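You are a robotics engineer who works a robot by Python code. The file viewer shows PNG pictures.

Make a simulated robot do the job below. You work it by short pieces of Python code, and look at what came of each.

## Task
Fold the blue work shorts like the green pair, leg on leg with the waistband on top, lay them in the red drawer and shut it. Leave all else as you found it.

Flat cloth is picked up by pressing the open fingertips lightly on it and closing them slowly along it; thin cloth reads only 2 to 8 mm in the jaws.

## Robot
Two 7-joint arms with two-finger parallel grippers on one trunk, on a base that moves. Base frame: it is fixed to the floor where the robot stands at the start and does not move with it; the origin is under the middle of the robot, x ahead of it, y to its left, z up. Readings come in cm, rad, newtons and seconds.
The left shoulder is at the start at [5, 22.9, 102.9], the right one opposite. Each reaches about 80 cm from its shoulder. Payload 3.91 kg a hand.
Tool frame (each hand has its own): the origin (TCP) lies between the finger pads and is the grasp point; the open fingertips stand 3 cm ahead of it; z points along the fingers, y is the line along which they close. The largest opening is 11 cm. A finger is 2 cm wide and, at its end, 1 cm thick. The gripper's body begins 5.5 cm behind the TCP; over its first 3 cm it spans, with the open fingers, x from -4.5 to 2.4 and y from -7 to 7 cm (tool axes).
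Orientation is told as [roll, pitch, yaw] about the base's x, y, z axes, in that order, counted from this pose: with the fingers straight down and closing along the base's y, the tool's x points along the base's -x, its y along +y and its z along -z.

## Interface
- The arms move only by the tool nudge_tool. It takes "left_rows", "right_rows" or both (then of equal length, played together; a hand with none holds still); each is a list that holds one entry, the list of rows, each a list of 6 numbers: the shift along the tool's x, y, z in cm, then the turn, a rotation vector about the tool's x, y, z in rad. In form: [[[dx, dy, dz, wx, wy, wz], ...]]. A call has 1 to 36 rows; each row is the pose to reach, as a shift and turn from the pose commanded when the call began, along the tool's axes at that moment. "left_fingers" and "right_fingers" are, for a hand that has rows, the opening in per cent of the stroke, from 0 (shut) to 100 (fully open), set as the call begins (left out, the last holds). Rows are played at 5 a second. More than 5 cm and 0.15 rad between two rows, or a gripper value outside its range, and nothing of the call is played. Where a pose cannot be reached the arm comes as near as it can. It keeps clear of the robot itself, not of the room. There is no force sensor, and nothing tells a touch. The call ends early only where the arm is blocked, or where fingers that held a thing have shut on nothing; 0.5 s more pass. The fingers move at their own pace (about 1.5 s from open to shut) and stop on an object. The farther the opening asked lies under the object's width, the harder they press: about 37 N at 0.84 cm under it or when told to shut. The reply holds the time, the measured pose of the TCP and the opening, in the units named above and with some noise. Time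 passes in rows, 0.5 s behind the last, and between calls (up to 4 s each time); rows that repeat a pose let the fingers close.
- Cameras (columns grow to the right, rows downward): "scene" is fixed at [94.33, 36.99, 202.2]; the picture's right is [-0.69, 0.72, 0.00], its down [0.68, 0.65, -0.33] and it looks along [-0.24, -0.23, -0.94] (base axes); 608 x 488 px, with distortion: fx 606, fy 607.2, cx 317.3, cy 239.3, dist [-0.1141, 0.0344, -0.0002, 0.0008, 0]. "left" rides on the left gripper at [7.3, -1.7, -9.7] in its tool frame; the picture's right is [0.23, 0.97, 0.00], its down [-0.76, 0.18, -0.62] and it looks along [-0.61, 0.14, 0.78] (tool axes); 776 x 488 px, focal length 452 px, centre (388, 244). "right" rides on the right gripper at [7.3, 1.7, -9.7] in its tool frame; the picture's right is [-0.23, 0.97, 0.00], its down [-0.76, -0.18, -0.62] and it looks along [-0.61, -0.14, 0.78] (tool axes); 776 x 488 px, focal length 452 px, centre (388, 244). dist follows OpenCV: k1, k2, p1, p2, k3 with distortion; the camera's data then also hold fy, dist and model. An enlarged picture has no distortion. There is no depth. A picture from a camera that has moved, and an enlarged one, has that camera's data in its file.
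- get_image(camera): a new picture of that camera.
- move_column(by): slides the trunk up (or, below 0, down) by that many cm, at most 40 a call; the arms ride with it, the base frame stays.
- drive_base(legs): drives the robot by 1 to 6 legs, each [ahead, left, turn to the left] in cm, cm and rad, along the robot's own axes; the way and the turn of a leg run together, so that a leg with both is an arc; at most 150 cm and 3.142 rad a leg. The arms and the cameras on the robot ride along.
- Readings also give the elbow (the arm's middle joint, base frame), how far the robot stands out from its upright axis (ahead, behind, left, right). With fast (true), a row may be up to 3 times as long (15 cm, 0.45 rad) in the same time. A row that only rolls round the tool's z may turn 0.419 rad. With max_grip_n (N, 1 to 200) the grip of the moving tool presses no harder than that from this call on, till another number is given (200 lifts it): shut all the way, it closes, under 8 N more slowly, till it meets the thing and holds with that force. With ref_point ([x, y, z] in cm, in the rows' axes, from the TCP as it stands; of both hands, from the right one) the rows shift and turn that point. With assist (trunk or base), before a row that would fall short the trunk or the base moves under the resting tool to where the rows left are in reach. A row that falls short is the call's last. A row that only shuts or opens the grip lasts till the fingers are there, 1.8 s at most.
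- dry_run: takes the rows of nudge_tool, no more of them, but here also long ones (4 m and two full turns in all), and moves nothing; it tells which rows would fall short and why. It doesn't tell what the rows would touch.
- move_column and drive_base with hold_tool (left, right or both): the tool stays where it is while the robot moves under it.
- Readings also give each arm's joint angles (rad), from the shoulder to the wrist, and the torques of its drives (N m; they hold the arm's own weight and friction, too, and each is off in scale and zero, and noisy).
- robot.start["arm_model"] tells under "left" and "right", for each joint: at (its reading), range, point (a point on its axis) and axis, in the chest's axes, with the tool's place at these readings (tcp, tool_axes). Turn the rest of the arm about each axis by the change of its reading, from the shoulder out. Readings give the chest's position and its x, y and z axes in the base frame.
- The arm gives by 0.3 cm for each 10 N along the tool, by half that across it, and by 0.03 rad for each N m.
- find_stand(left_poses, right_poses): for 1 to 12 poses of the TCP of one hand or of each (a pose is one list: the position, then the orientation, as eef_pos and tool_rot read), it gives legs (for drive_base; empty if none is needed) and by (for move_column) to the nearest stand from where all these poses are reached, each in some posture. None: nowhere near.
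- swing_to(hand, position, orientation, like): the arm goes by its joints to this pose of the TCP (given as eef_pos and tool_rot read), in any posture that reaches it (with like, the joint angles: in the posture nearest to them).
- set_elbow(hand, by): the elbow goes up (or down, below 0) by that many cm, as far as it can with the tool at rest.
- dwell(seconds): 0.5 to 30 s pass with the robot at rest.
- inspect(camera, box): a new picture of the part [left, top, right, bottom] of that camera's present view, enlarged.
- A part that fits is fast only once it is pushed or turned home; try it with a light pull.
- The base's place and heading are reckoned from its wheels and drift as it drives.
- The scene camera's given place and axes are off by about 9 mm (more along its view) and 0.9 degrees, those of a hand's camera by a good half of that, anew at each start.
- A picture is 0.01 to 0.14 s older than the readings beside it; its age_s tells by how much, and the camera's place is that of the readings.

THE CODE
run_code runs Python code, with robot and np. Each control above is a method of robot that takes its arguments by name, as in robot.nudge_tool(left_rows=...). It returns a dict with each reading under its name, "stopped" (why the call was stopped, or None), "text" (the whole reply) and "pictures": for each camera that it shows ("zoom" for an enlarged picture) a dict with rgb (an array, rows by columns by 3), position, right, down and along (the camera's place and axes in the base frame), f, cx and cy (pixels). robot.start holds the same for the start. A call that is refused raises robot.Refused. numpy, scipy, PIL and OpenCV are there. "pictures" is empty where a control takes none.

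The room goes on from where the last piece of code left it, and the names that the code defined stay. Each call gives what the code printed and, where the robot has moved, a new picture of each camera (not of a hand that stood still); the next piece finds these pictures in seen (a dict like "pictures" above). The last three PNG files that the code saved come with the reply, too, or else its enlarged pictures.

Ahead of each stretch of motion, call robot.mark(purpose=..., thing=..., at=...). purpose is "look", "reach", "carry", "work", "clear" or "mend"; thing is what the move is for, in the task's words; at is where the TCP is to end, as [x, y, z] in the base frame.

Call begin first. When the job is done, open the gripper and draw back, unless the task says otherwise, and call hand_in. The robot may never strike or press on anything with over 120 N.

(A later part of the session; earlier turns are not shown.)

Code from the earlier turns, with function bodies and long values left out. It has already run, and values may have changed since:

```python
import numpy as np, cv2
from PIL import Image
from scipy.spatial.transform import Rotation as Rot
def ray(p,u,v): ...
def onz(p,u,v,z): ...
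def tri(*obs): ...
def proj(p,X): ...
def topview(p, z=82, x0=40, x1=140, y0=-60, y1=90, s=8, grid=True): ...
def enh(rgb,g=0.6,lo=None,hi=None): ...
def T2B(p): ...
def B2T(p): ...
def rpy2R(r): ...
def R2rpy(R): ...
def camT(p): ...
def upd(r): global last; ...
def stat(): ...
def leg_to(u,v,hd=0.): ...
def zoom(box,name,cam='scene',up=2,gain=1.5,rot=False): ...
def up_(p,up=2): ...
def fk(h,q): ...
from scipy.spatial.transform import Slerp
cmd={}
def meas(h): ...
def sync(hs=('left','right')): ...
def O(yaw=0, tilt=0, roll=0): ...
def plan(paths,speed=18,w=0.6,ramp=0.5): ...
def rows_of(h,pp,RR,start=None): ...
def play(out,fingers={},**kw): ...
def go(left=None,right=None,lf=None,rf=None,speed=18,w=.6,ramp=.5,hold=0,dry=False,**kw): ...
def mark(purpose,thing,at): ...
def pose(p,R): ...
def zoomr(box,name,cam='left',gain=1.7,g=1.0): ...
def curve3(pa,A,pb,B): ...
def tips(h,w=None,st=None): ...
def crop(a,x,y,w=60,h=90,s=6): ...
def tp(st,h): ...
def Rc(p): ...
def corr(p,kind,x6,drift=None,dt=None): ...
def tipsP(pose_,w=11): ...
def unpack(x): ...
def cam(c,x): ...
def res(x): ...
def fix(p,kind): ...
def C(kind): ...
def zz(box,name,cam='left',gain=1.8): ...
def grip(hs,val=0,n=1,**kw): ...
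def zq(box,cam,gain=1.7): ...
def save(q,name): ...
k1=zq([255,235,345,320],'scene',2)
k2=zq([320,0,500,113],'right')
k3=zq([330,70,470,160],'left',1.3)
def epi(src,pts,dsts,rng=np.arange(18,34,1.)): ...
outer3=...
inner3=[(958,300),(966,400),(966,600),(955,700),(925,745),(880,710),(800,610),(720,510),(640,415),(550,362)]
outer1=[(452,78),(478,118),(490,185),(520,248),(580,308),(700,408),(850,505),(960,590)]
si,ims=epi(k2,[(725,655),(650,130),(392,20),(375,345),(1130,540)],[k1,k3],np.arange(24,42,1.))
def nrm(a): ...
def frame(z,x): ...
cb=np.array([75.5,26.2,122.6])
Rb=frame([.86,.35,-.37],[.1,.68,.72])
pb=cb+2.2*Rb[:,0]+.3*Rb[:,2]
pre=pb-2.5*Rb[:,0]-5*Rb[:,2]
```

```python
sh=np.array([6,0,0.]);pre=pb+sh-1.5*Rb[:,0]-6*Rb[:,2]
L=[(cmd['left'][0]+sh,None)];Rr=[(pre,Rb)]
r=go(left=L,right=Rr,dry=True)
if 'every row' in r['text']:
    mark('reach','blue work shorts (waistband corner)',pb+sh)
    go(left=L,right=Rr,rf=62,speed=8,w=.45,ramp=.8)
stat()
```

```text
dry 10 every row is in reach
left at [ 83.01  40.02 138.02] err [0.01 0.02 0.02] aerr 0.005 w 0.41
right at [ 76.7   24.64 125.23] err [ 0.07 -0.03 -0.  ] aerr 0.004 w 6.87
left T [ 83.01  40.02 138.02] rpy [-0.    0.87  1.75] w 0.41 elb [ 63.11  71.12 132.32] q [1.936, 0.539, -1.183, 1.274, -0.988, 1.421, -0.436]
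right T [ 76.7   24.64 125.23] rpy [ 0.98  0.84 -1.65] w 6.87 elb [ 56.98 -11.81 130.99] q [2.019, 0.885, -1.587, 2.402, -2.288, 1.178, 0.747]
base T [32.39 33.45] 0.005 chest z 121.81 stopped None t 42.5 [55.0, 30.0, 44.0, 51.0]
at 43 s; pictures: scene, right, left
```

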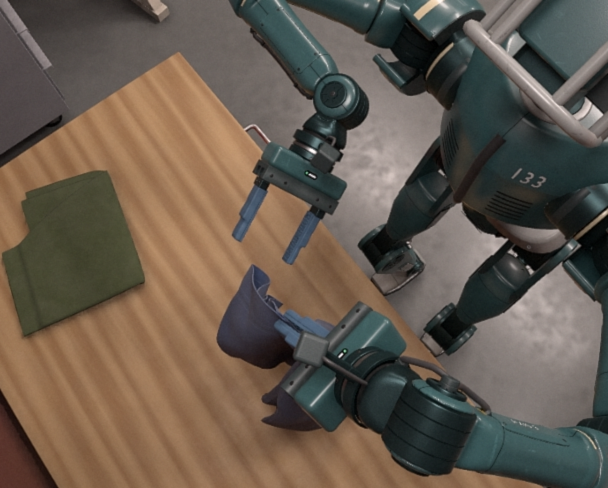

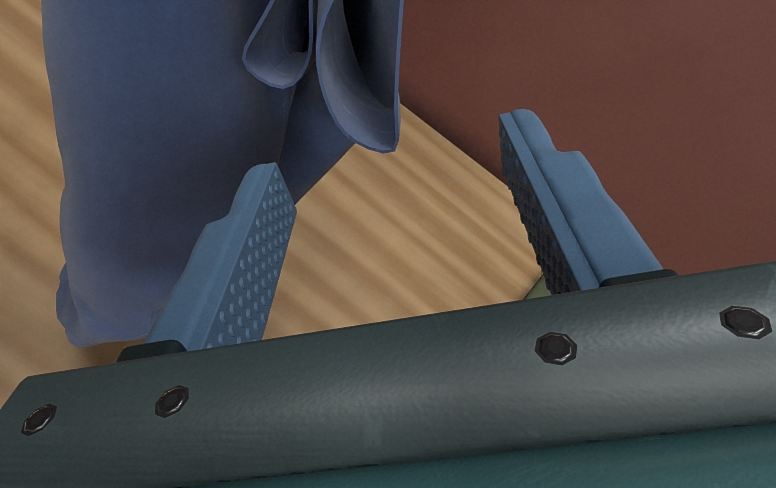

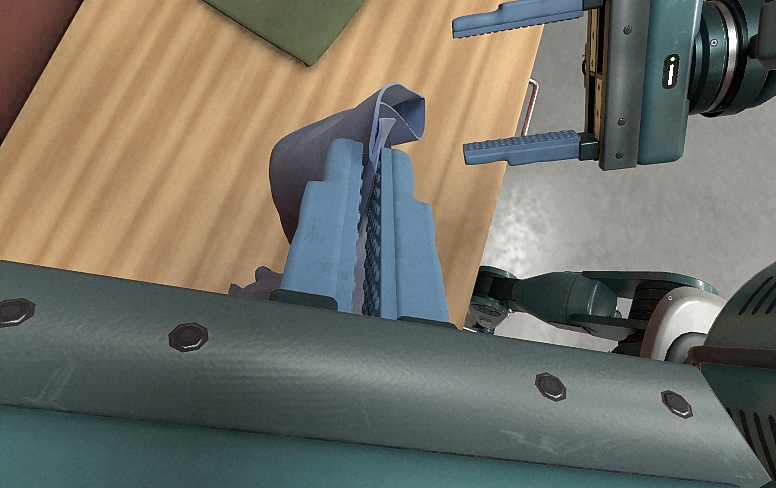

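```python
k1=zq([225,255,320,340],'scene',2);k2=zq([190,0,450,165],'right',2);k3=zq([330,70,470,160],'left',1.3)
save(k1,'z1.png');save(k2,'z2.png');save(k3,'z3.png')
```

```text
at 46 s; pictures: z1.png, z2.png, z3.png
```

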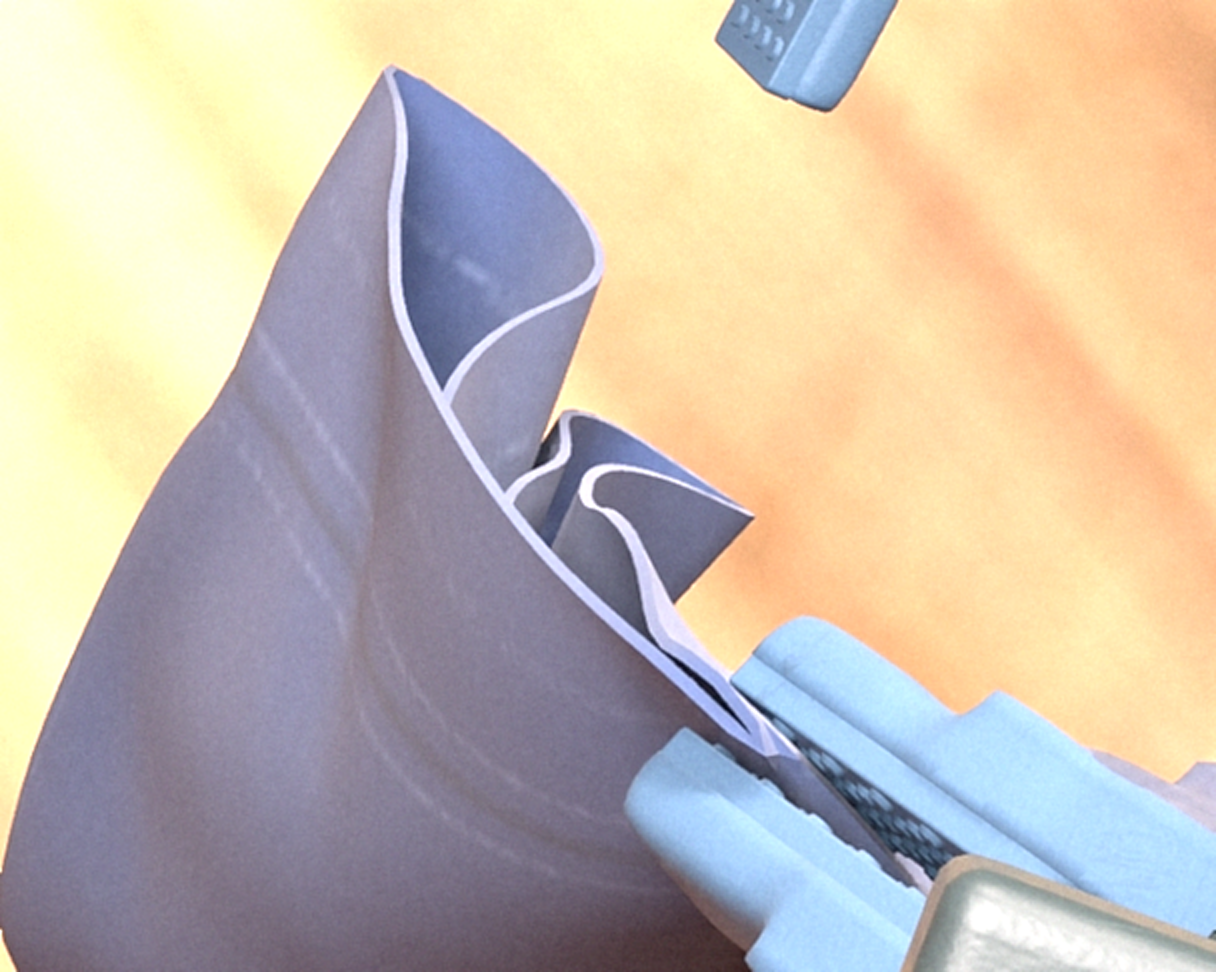

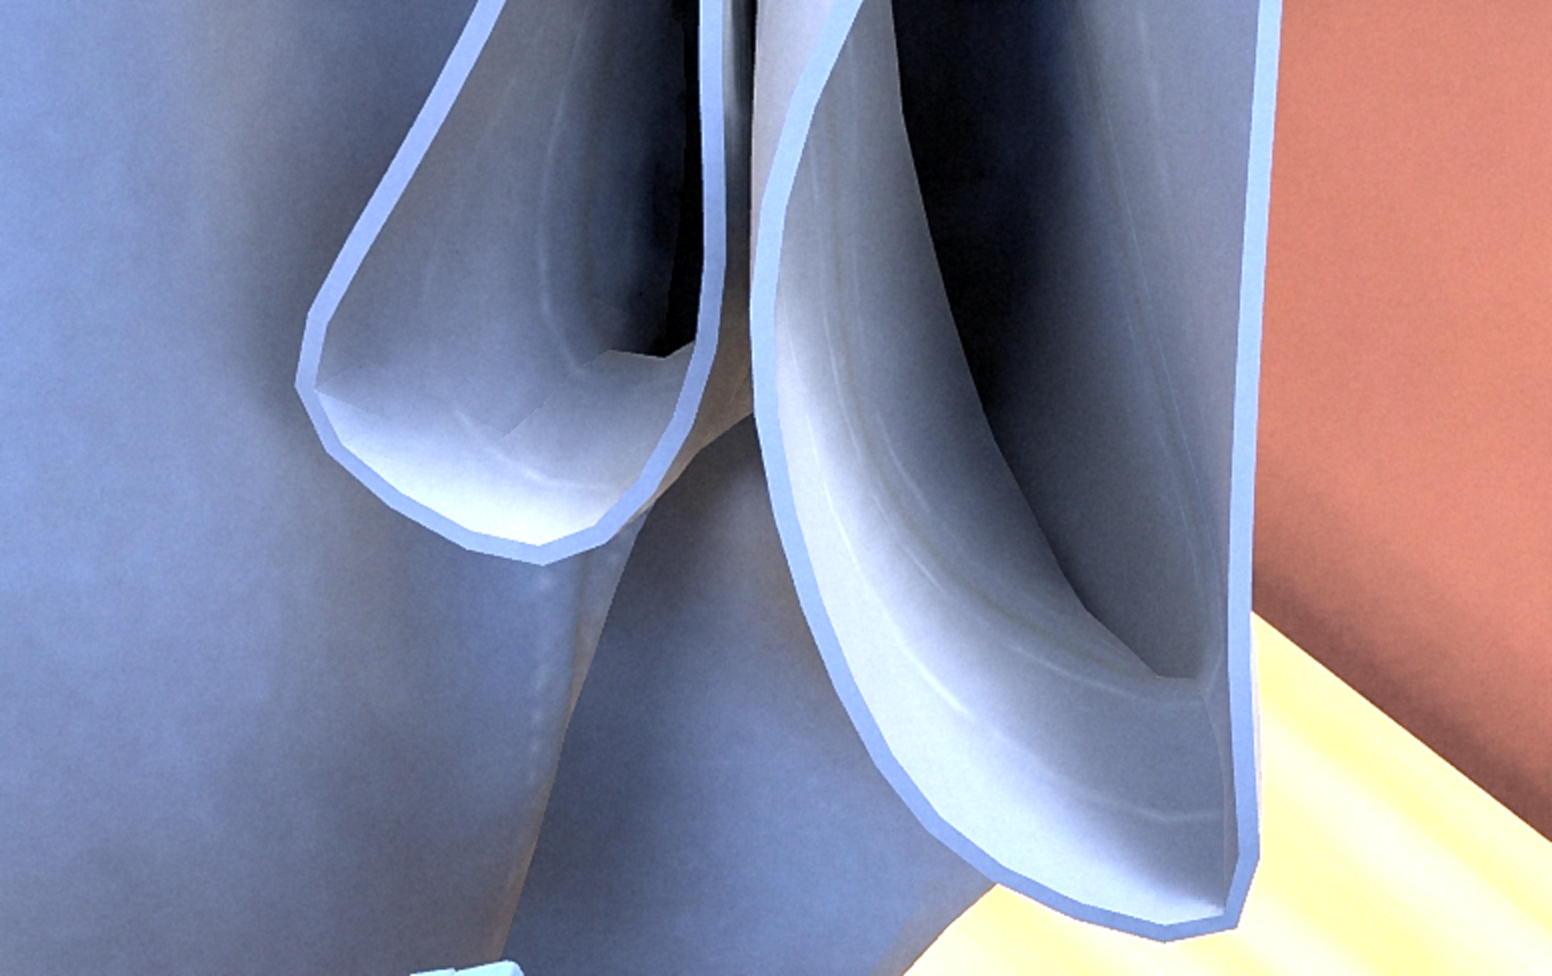

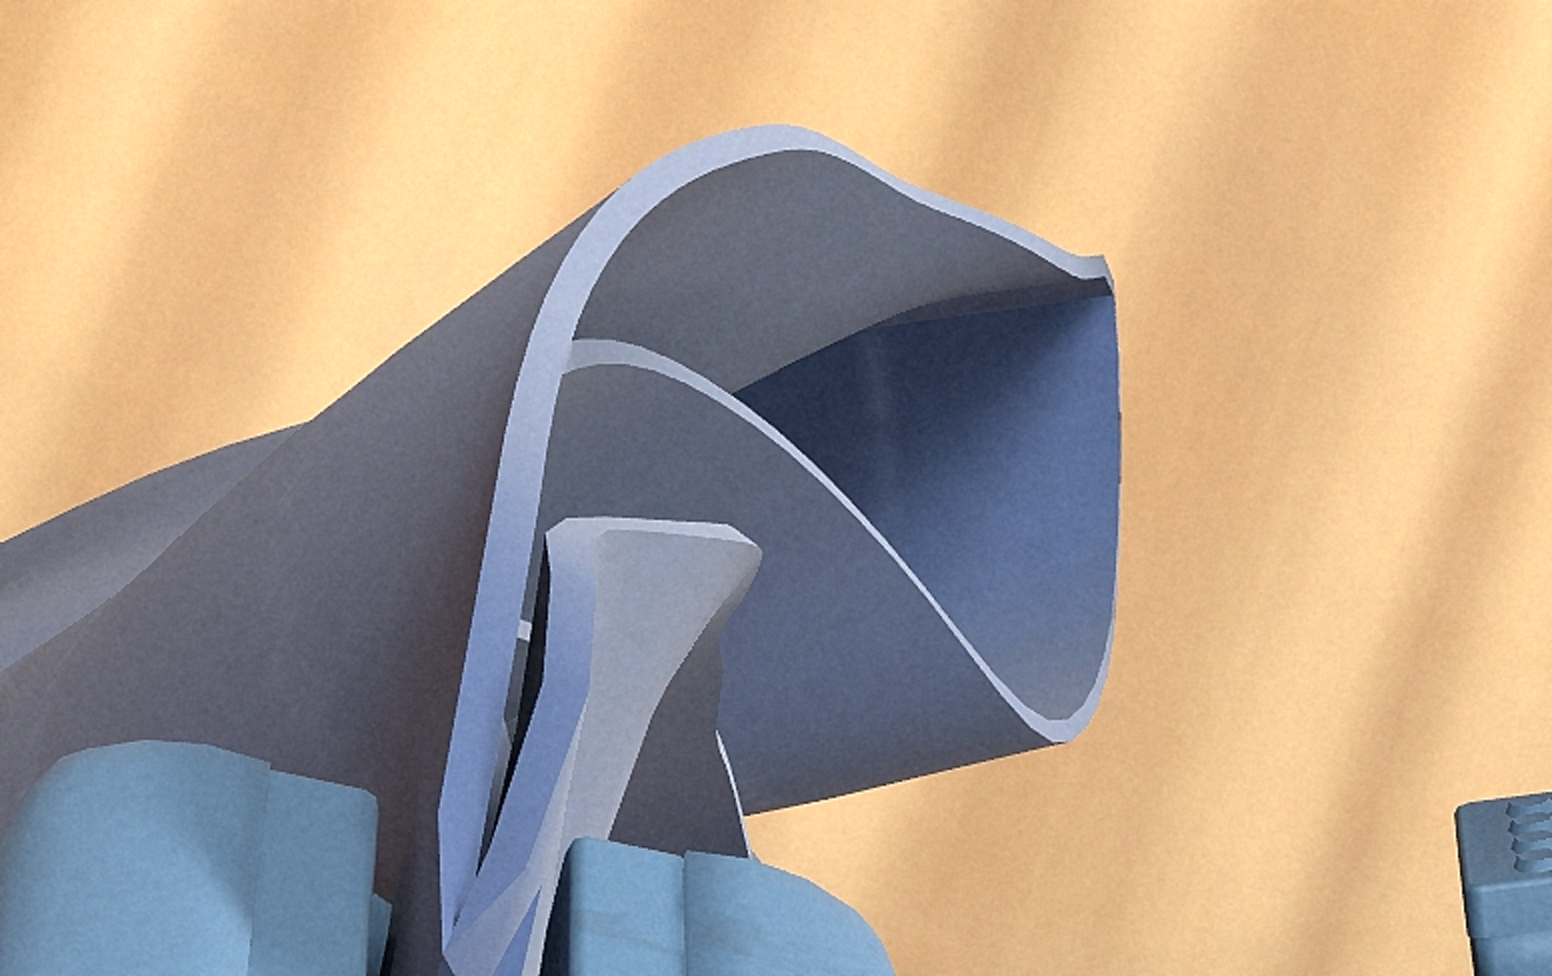

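```python
print('c1',tri((k1,390,68),(k2,1235,920),(k3,1108,275)))
print('c2',tri((k1,752,515),(k2,305,385)))
o2=[(752,515),(700,485),(650,472),(610,468),(588,482),(590,500),(615,520),(640,565),(660,630)]
i2=[(752,515),(690,470),(630,435),(575,413),(563,425),(563,455),(530,475),(508,498)]
print('outer2');curve3(k2,[(330,290),(400,160),(480,15)],k1,o2)
print('inner2');curve3(k2,[(400,500),(540,553),(650,485),(705,345),(712,150),(710,15)],k1,i2)
import time
ims=[]
for i in range(8):
    r=upd(robot.get_image(camera='right'));p=r['pictures']['right'];ims.append(np.clip(p['rgb'][:350,30:450]*1.6,0,255).astype(np.uint8));print(r.get('t'),end=' ')
save(np.vstack([np.hstack(ims[:4]),np.hstack(ims[4:])]),'z1.png')
```

```text
c1 (array([ 80.77,  25.84, 123.04]), [0.246634729536548, 0.06554412487973453, 0.20197778134264663])
c2 (array([ 80.37,  32.32, 122.23]), [0.004076646010711674, 0.004076646010714164])
outer2
   (330, 290) [ 80.5   32.32 122.9 ] 0.0 [739.49 507.78]
   (400, 160) [ 80.74  32.16 123.83] 0.0 [709.25 490.34]
   (480, 15) [ 81.94  32.56 123.96] 0.0 [644.36 579.17]
inner2
   (400, 500) [ 80.5   31.63 121.78] 0.0 [709.58 484.21]
   (540, 553) [ 80.81  30.8  121.83] 0.0 [645.79 444.21]
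   (650, 485) [ 81.17  30.4  122.53] 0.0 [595.26 421.11]
   (705, 345) [ 81.41  30.42 123.5 ] 0.0 [573.53 414.47]
   (712, 150) [ 81.46  30.73 124.64] 0.0 [577.89 414.16]
   (710, 15) [ 81.49  30.96 125.32] 0.0 [583.68 416.47]
None None None None None None None None
at 46 s; pictures: z1.png
```

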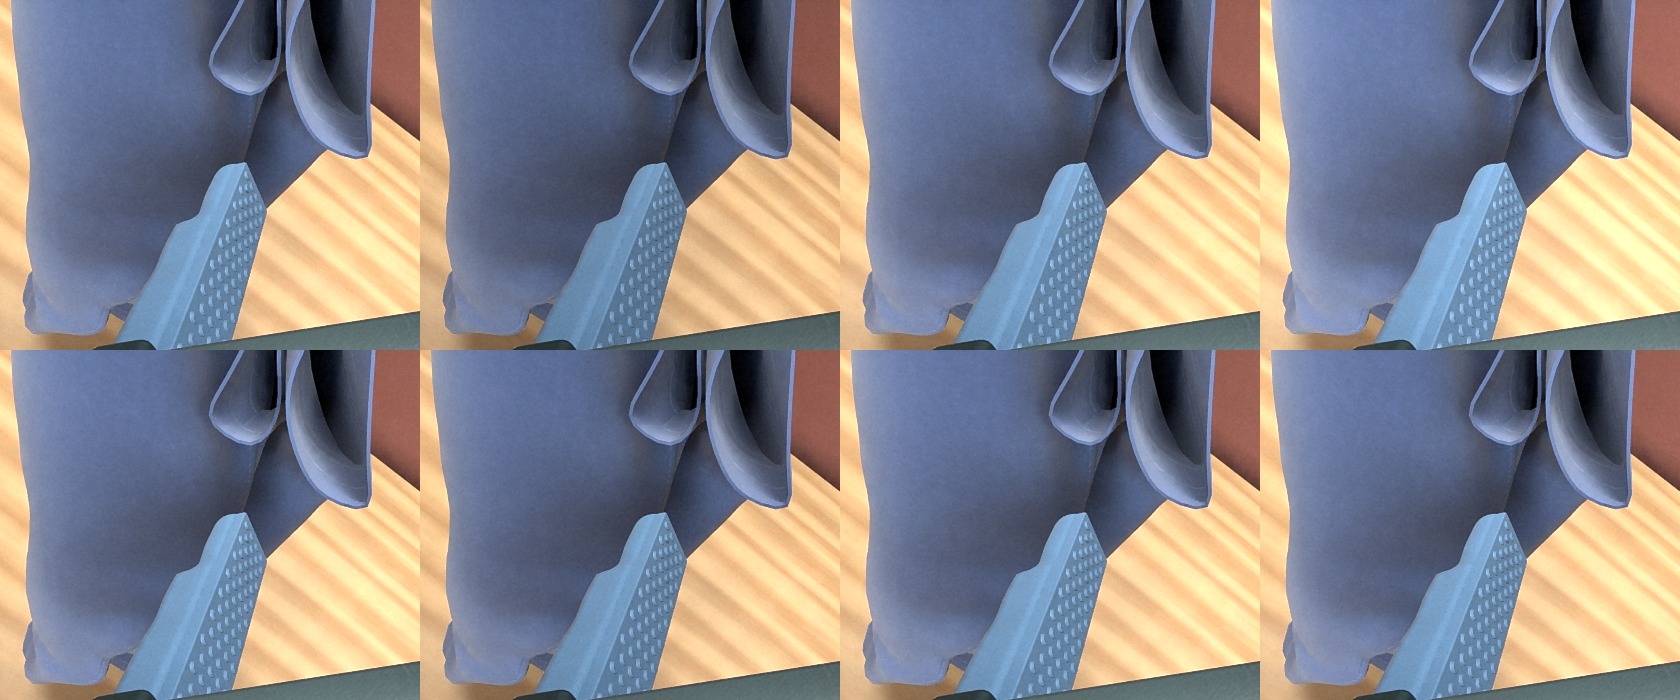

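```python
Rb=frame([.95,.1,-.3],[.25,.25,.93]);print(Rb)
pb=np.array([81.3,29.7,125.0])+.1*Rb[:,2]
pre=pb-5.3*Rb[:,2]
print(pb,pre)
r=go(right=[(pre,Rb),(pb,Rb)],dry=True)
if 'every row' in r['text']:
    mark('reach','blue work shorts (both waistband corners)',pb)
    go(right=[(pre,Rb)],rf=80,speed=7,w=.5)
```

```text
[[ 0.27  0.17  0.95]
 [ 0.25 -0.96  0.1 ]
 [ 0.93  0.21 -0.3 ]]
[ 81.39  29.71 124.97] [ 76.37  29.18 126.56]
dry 9 every row is in reach
right at [ 76.42  29.16 126.53] err [ 0.06 -0.02 -0.03] aerr 0.003 w 8.76
at 48 s; pictures: scene, right
```

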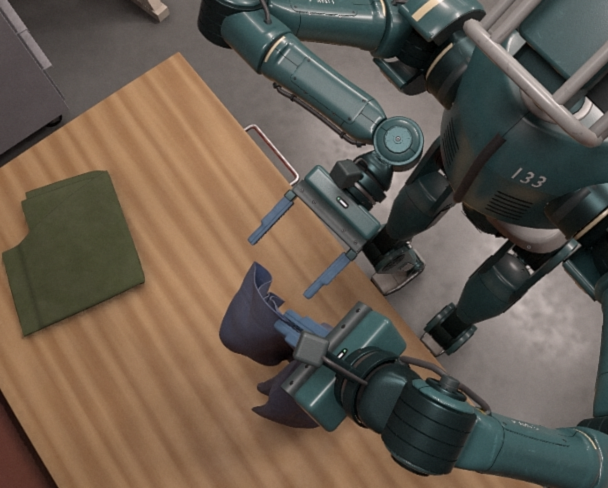

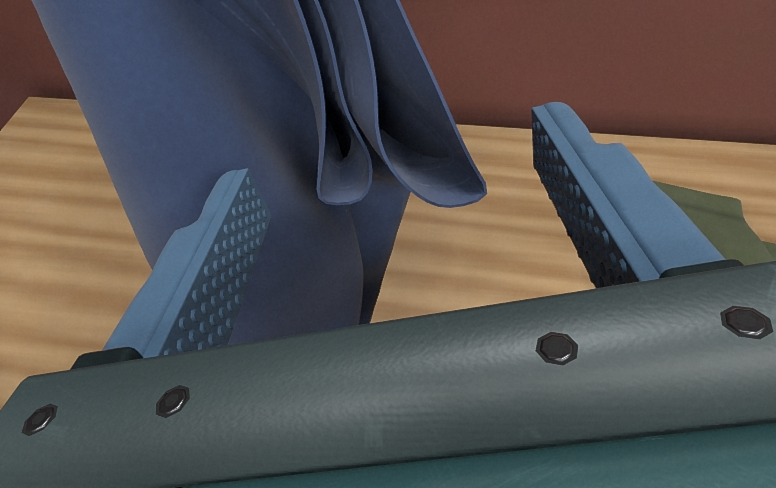

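```python
k1=zq([225,250,320,335],'scene',2);k2=zq([200,0,540,230],'right',2)
im=k2['im']
for P in tipsP((pb,Rb),8.8): x=proj(k2,P)[0];cv2.circle(im,(int(x[0]),int(x[1])),6,(255,0,0),-1)
save(k1,'z1.png');save(k2,'z2.png')
```

```text
at 50 s; pictures: z1.png, z2.png
```

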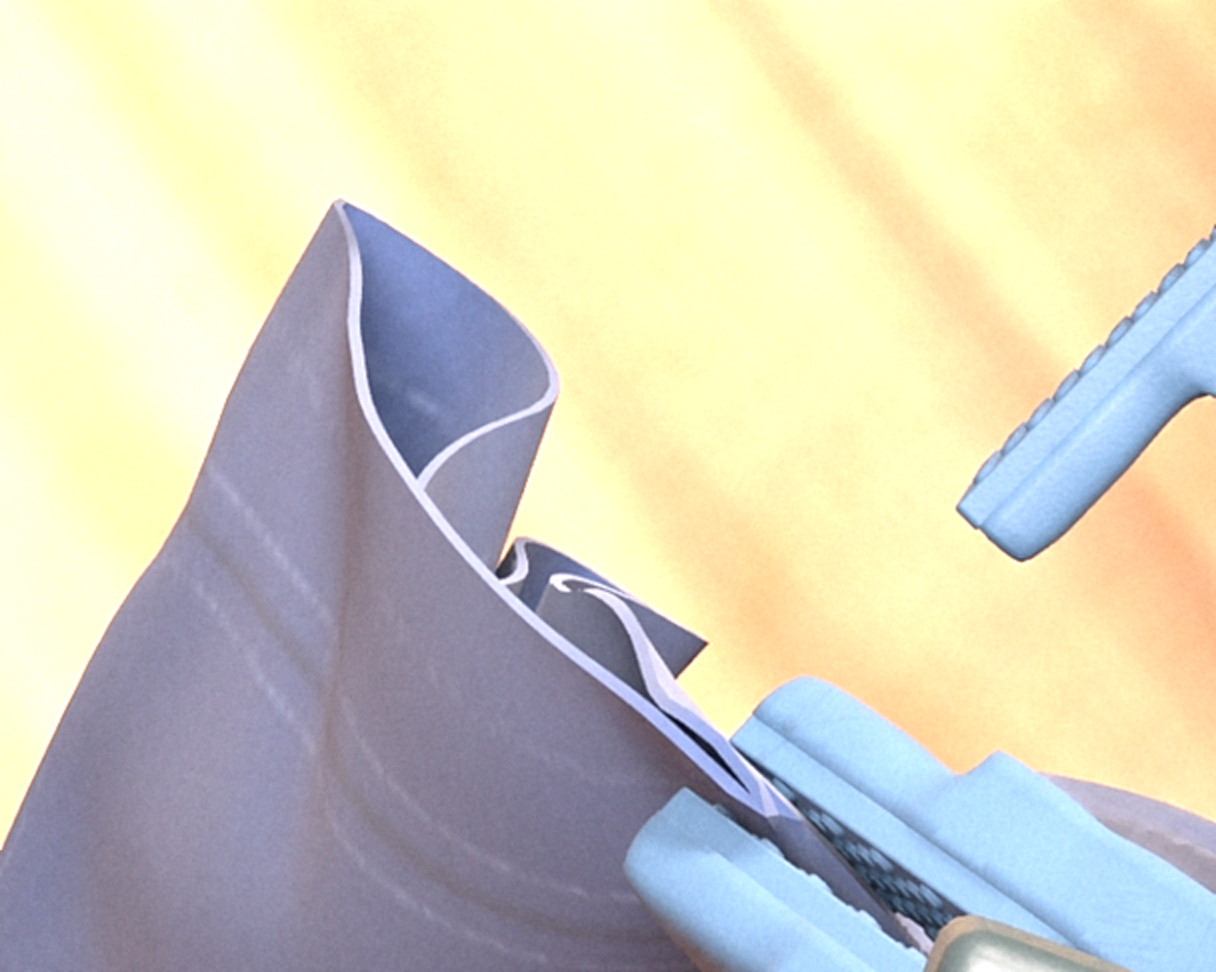

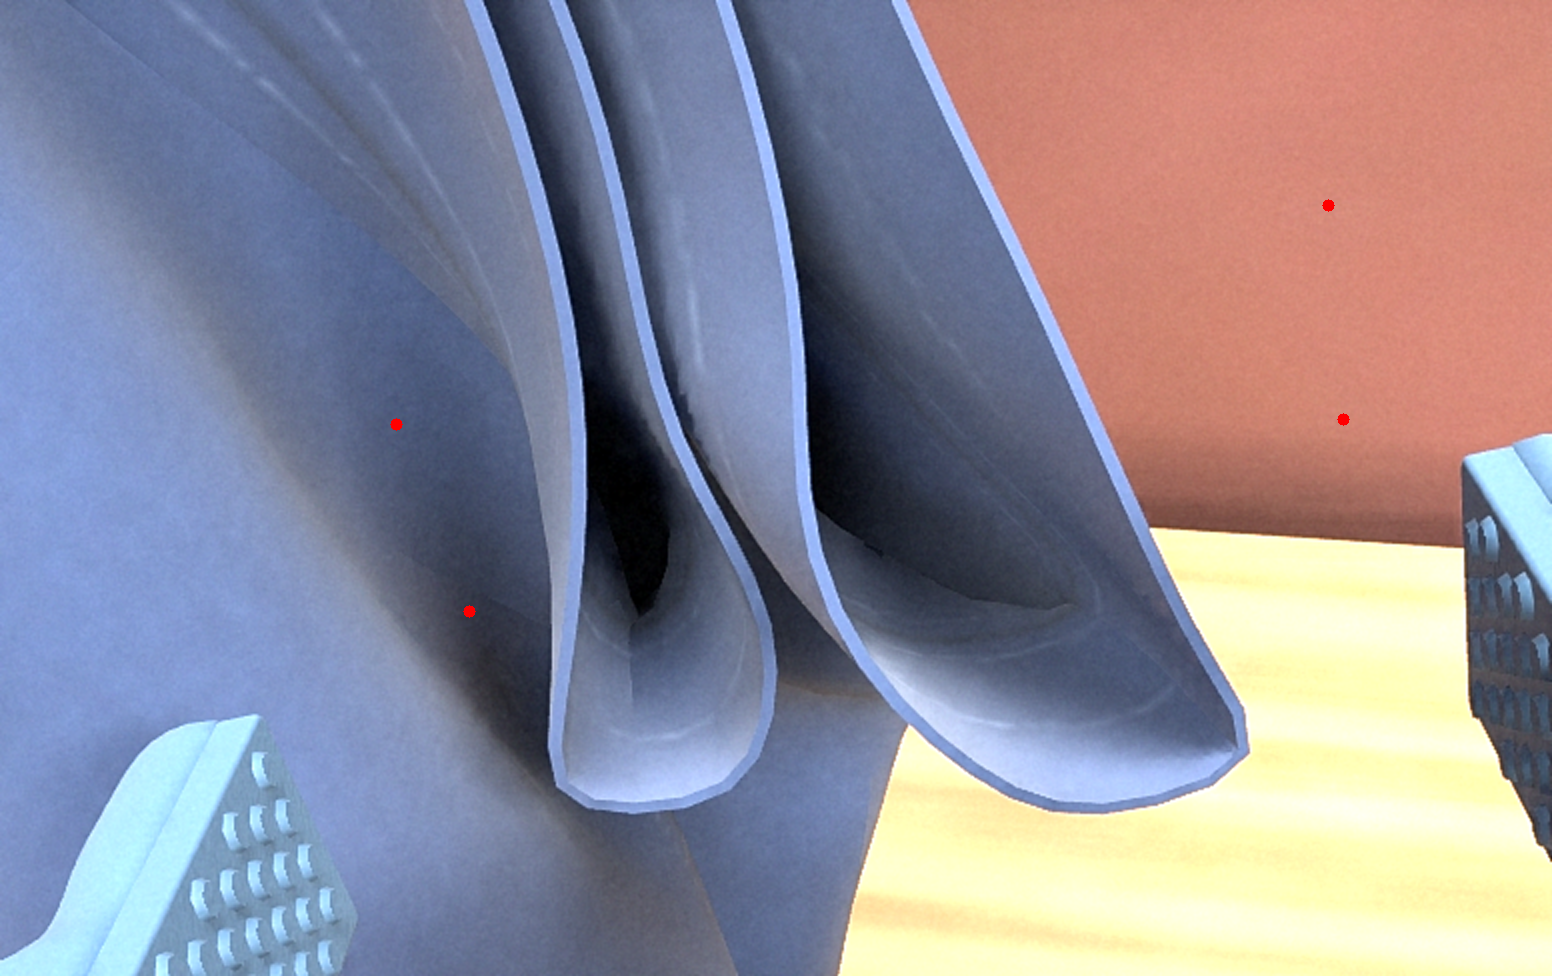

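```python
c1,e=tri((k1,341,202),(k2,1243,745));print(c1,e)
c2,e=tri((k1,707,642),(k2,558,785));print(c2,e)
print('o1');curve3(k2,[(1190,620),(1100,440),(1000,220),(905,10)],k1,[(341,202),(355,260),(355,340),(375,420),(420,487),(500,585),(600,675)])
print('o2');curve3(k2,[(570,620),(578,440),(550,230),(482,10)],k1,[(707,642),(660,612),(610,588),(565,577),(556,585),(575,588),(610,600),(640,640),(665,700)])
for P in (c1,c2): print(Rb.T@(P-pb))
```

```text
[ 81.58  26.17 122.95] [0.13981218402910423, 0.13981218402910212]
[ 81.22  32.67 122.03] [0.05439944169848101, 0.0543994416984645]
o1
   (1190, 620) [ 81.93  26.96 124.06] 0.0 [353.63 254.33]
   (1100, 440) [ 82.4   27.92 125.56] 0.0 [355.   307.52]
   (1000, 220) [ 82.81  28.88 127.24] 0.0 [359.21 356.84]
   (905, 10) [ 83.06  29.66 128.69] 0.0 [367.93 391.73]
o2
   (570, 620) [ 81.6   32.45 123.84] 0.0 [662.71 613.73]
   (578, 440) [ 82.13  32.28 125.42] 0.0 [605.61 598.5 ]
   (550, 230) [ 82.49  32.35 127.14] 0.0 [571.05 587.38]
   (482, 10) [ 82.58  32.62 128.79] 0.0 [567.37 577.58]
[-2.73  3.    0.43]
[-2.03 -3.51  1.01]
at 50 s; pictures: none, as the robot has not moved
```

```python
pb2=pb+.55*Rb[:,2]
mark('reach','blue work shorts (both waistband corners)',pb2)
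go(right=[(pb2,Rb)],rf=70,speed=8)
r=robot.get_image(camera='right');save(np.clip(r['pictures']['right']['rgb']*1.7,0,255).astype(np.uint8),'z1.png')
```

```text
right at [ 81.93  29.72 124.79] err [ 0.01 -0.05 -0.02] aerr 0.003 w 7.66
at 53 s; pictures: scene, right, z1.png
```

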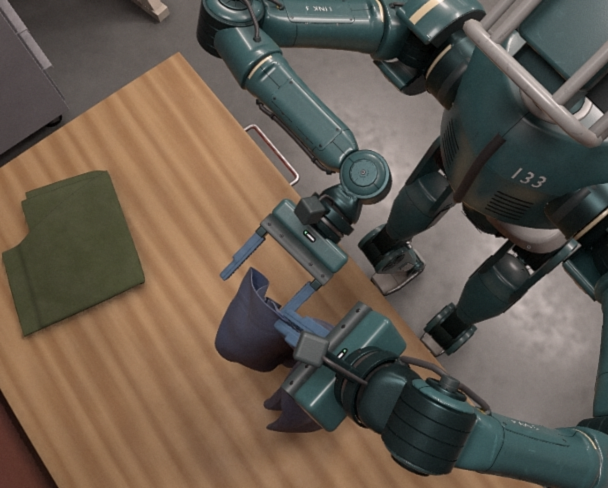

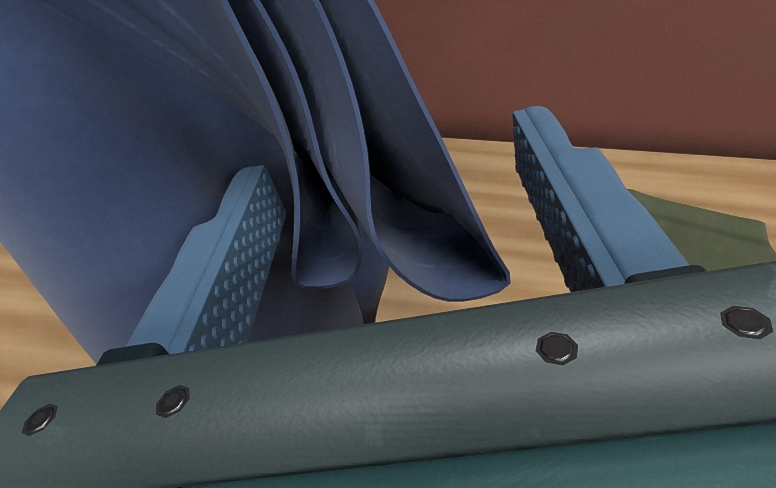

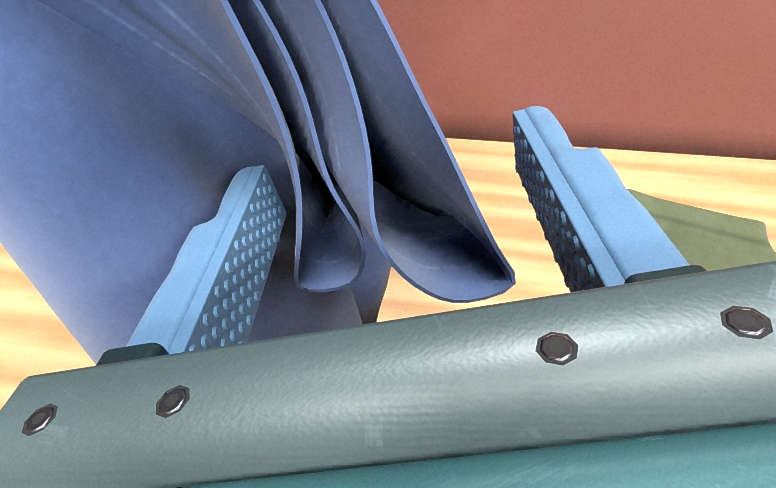

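```python
r=grip(['right'])
k2=zq([180,0,600,300],'right',2);save(k2,'z2.png')
k1=zq([205,245,335,375],'scene',2);save(k1,'z1.png')
```

```text
grip [('right', 0.55)] None
at 59 s; pictures: scene, right, z2.png, z1.png
```

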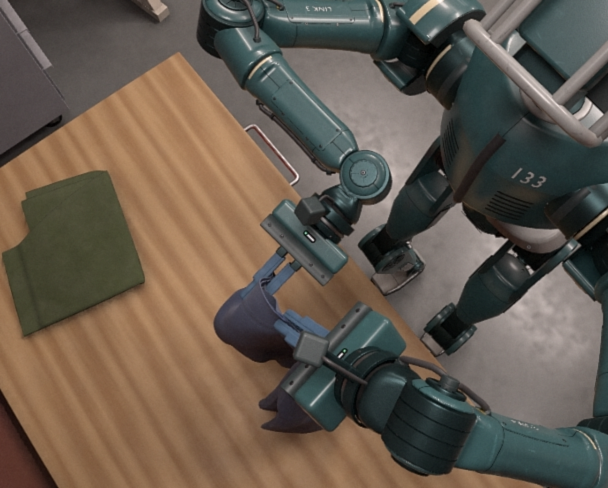

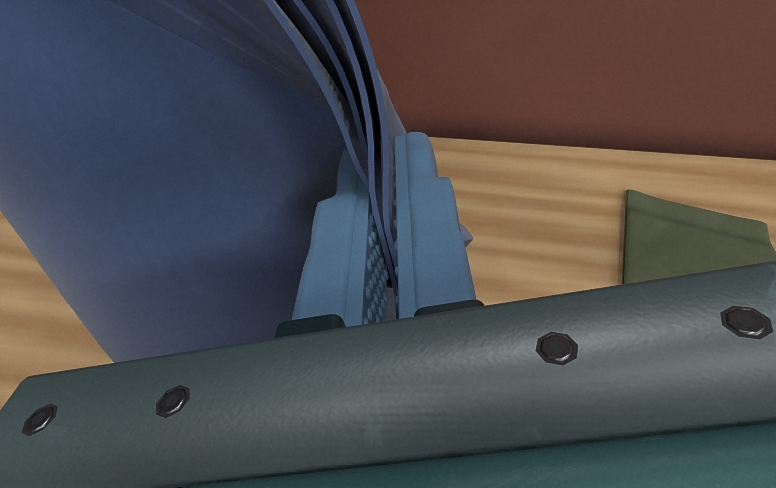

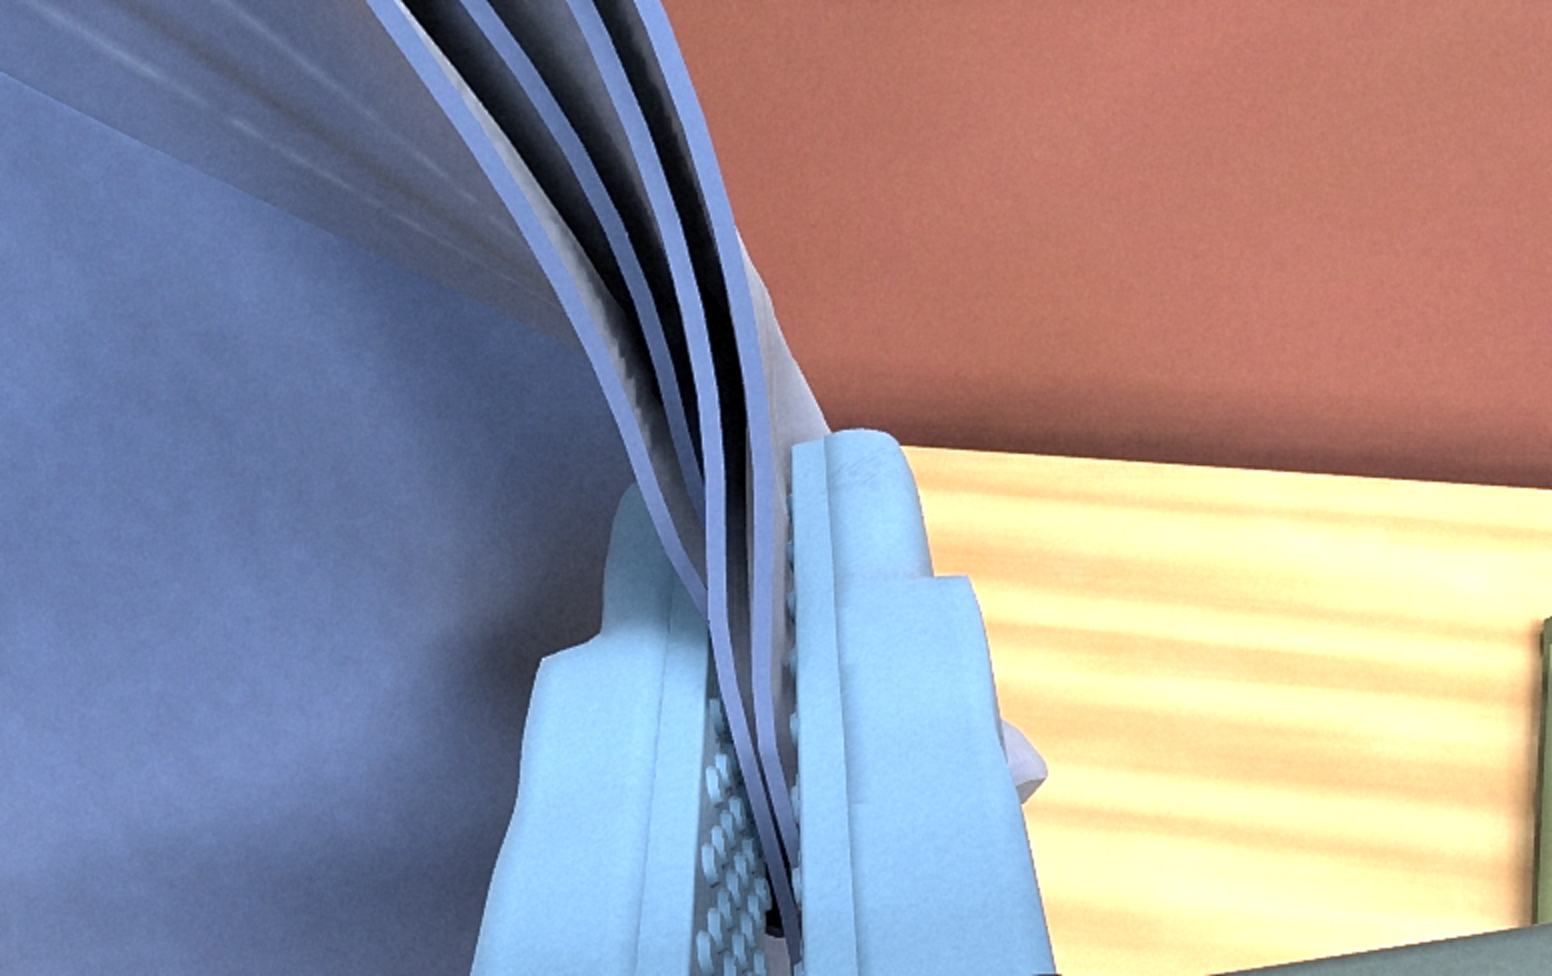

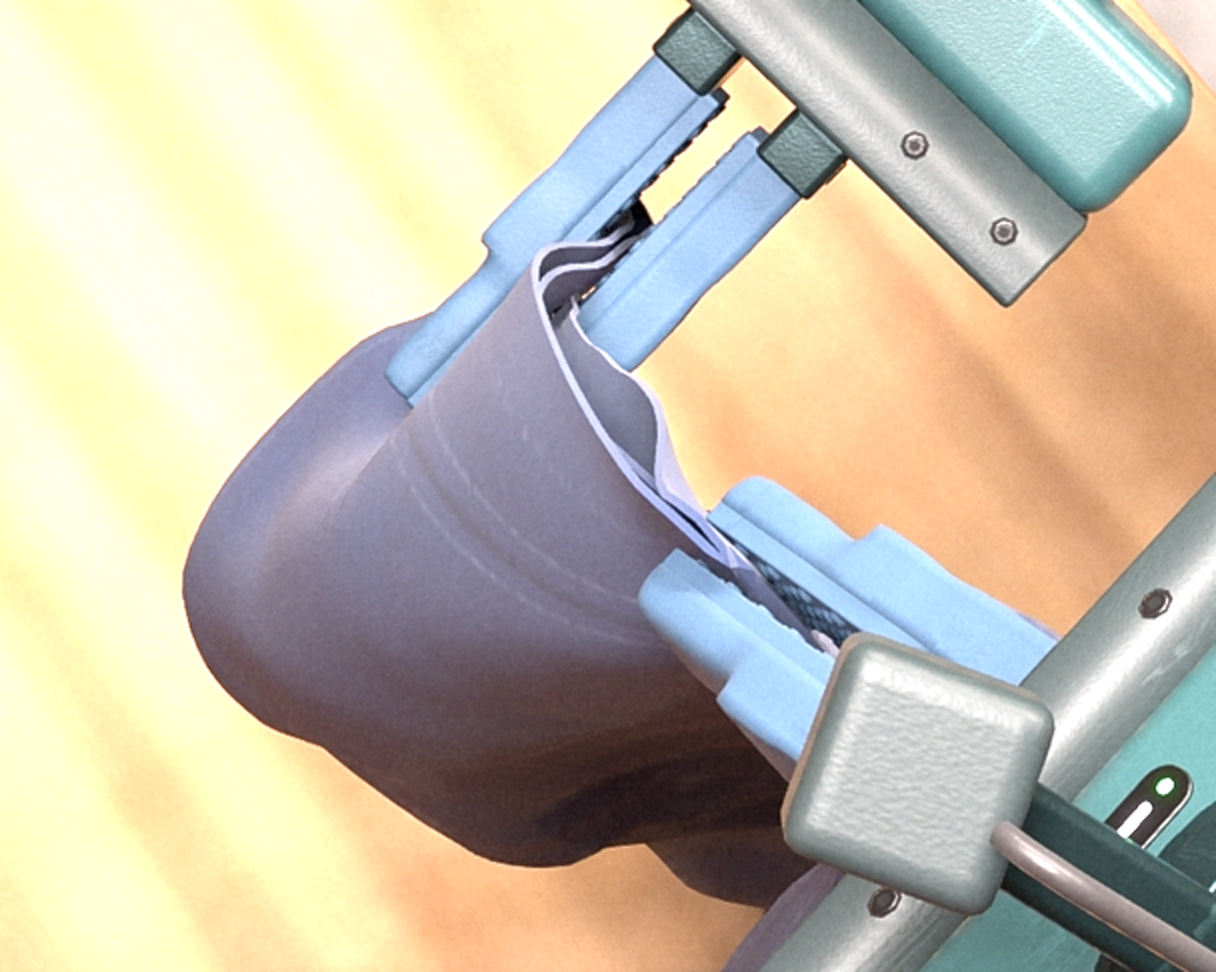

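```python
def tipof(h): return cmd[h][0]+3*cmd[h][1][:,2]
def TP(tip,R): return (np.array(tip,float)-3*R[:,2],R)
def slerp(A,B,t): return Slerp([0,1],Rot.from_matrix([A,B]))(t).as_matrix()
def RR_(phi,yaw=0):
    p=np.radians(phi);Z=Rot.from_euler('z',yaw,degrees=True).as_matrix()
    return Z@frame([np.sin(p),0,-np.cos(p)],[0,1,0])
RLh=frame([.4,-.88,-.25],[-.45,.0,.9]);RLf=frame([.2,-.8,-.56],[-.95,-.2,.2])
tl0,tr0=tipof('left'),tipof('right');rel0=tr0-tl0;print(tl0,tr0,np.linalg.norm(rel0))
def stretch_path(tl1,rel1,RL1,RR1,n=4):
    L=[];R=[]
    for t in np.arange(1,n+1)/n:
        tl=tl0+(np.array(tl1)-tl0)*t
        rel=nrm(nrm(rel0)*(1-t)+nrm(rel1)*t)*(np.linalg.norm(rel0)*(1-t)+np.linalg.norm(rel1)*t)
        L.append(TP(tl,slerp(cmd['left'][1],RL1,t)));R.append(TP(tl+rel,slerp(cmd['right'][1],RR1,t)))
    return L,R
L,R=stretch_path((95,39,137),(0,-15,0),RLh,RR_(50))
r=go(left=L,right=R,dry=True)
L2=L+[TP((101,39,135),RLh),TP((80,39,108),slerp(RLh,RLf,.5)),TP((60,39,84),RLf)]
R2=R+[TP((101,24,135),RR_(58)),TP((80,24,108),RR_(60)),TP((60,24,84),RR_(60))]
r=go(left=L2,right=R2,dry=True)
```

```text
[ 83.4   37.74 136.07] [ 84.76  30.06 123.91] 14.44706923579312
dry 14 every row is in reach
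dry 34 right hand would fall short: row 30, 31, 32, 33, 34 (row 30: the arm would meet the robot's body; short by 1.9 cm and 0.0 rad; no clear posture reaches the last pose from here; it does with the base -7.1 cm ahead and 7.1 to the left; it does with the tool turned by [0.07, 0.524, 0.0] rad about the base axes; with assist the robot looks for a place from which the rows are in reach)
at 60 s; pictures: scene
```

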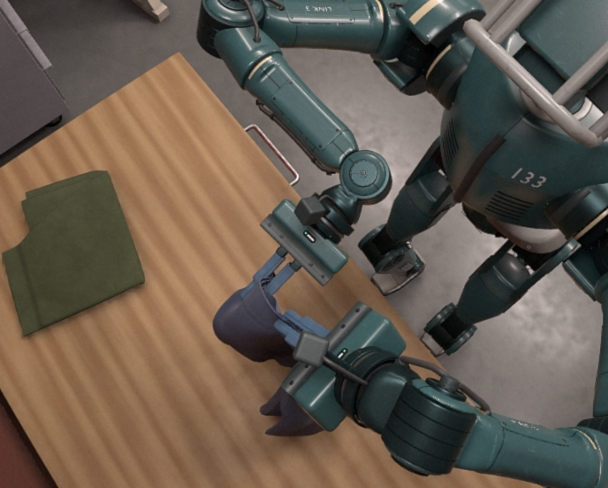

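```python
mark('work','blue work shorts (spread leg on leg)',L[-1][0])
go(left=L,right=R,speed=8,w=.45,ramp=.8)
stat()
```

```text
left at [ 93.72  41.2  137.92] err [-0.08 -0.45  0.17] aerr 0.017 w 0.41
right at [ 92.72  24.42 138.7 ] err [ 0.01  0.42 -0.23] aerr 0.013 w 0.55
left T [ 93.72  41.2  137.92] rpy [-1.06  1.06  0.87] w 0.41 elb [ 64.71  71.26 126.3 ] q [1.7, 0.543, -1.054, 1.182, -1.056, 0.969, -0.997]
right T [ 92.72  24.42 138.7 ] rpy [ 0.87  0.01 -1.56] w 0.55 elb [ 61.36   1.85 139.99] q [2.234, 0.361, -1.634, 1.267, -1.71, 1.377, -0.642]
base T [32.39 33.45] 0.005 chest z 121.81 stopped None t 64.3 [64.0, 30.0, 45.0, 38.0]
at 65 s; pictures: scene, right, left
```

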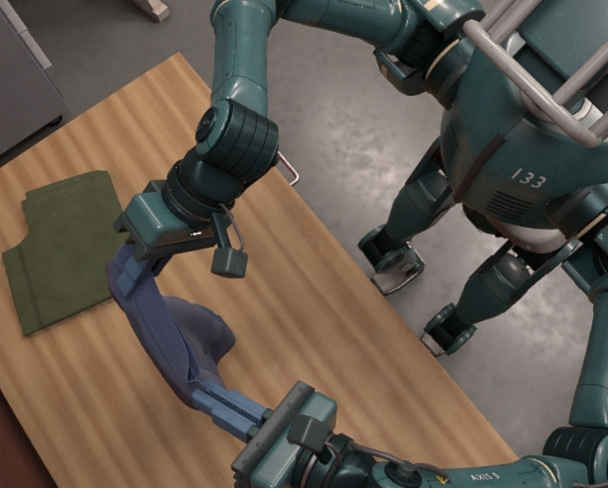

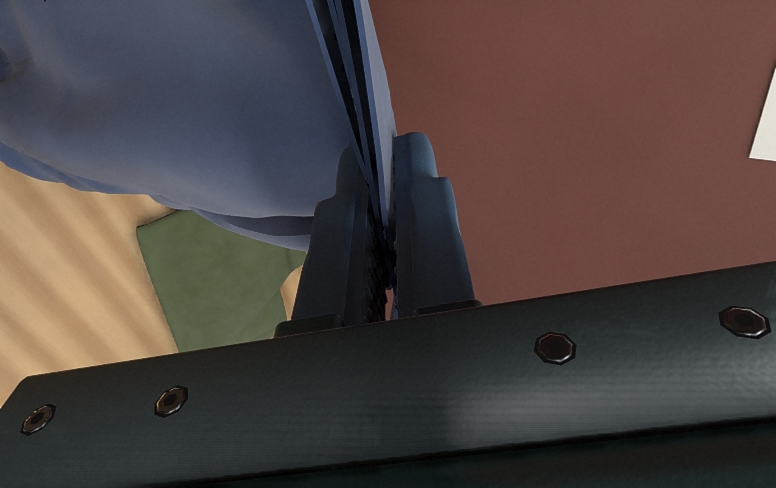

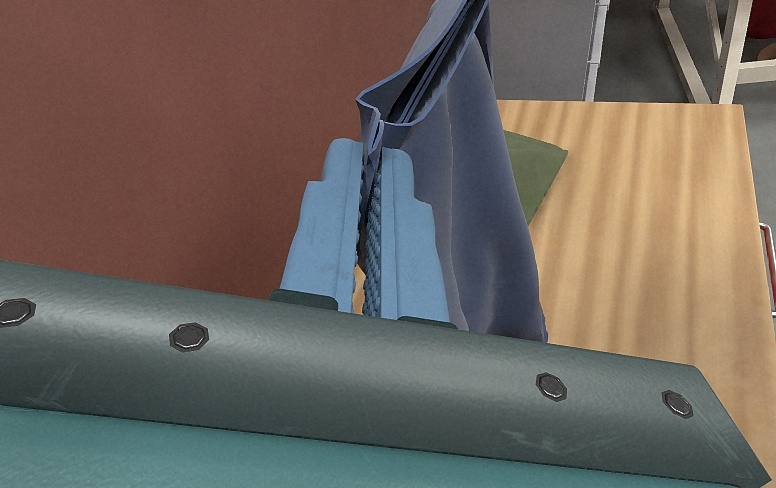

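```python
k1=zq([90,235,280,425],'scene',2);save(k1,'z1.png')
k3=zq([300,0,620,350],'left',1.8);save(k3,'z3.png')
k2=zq([0,0,440,277],'right',2);save(k2,'z2.png')
```

```text
at 68 s; pictures: z1.png, z3.png, z2.png
```

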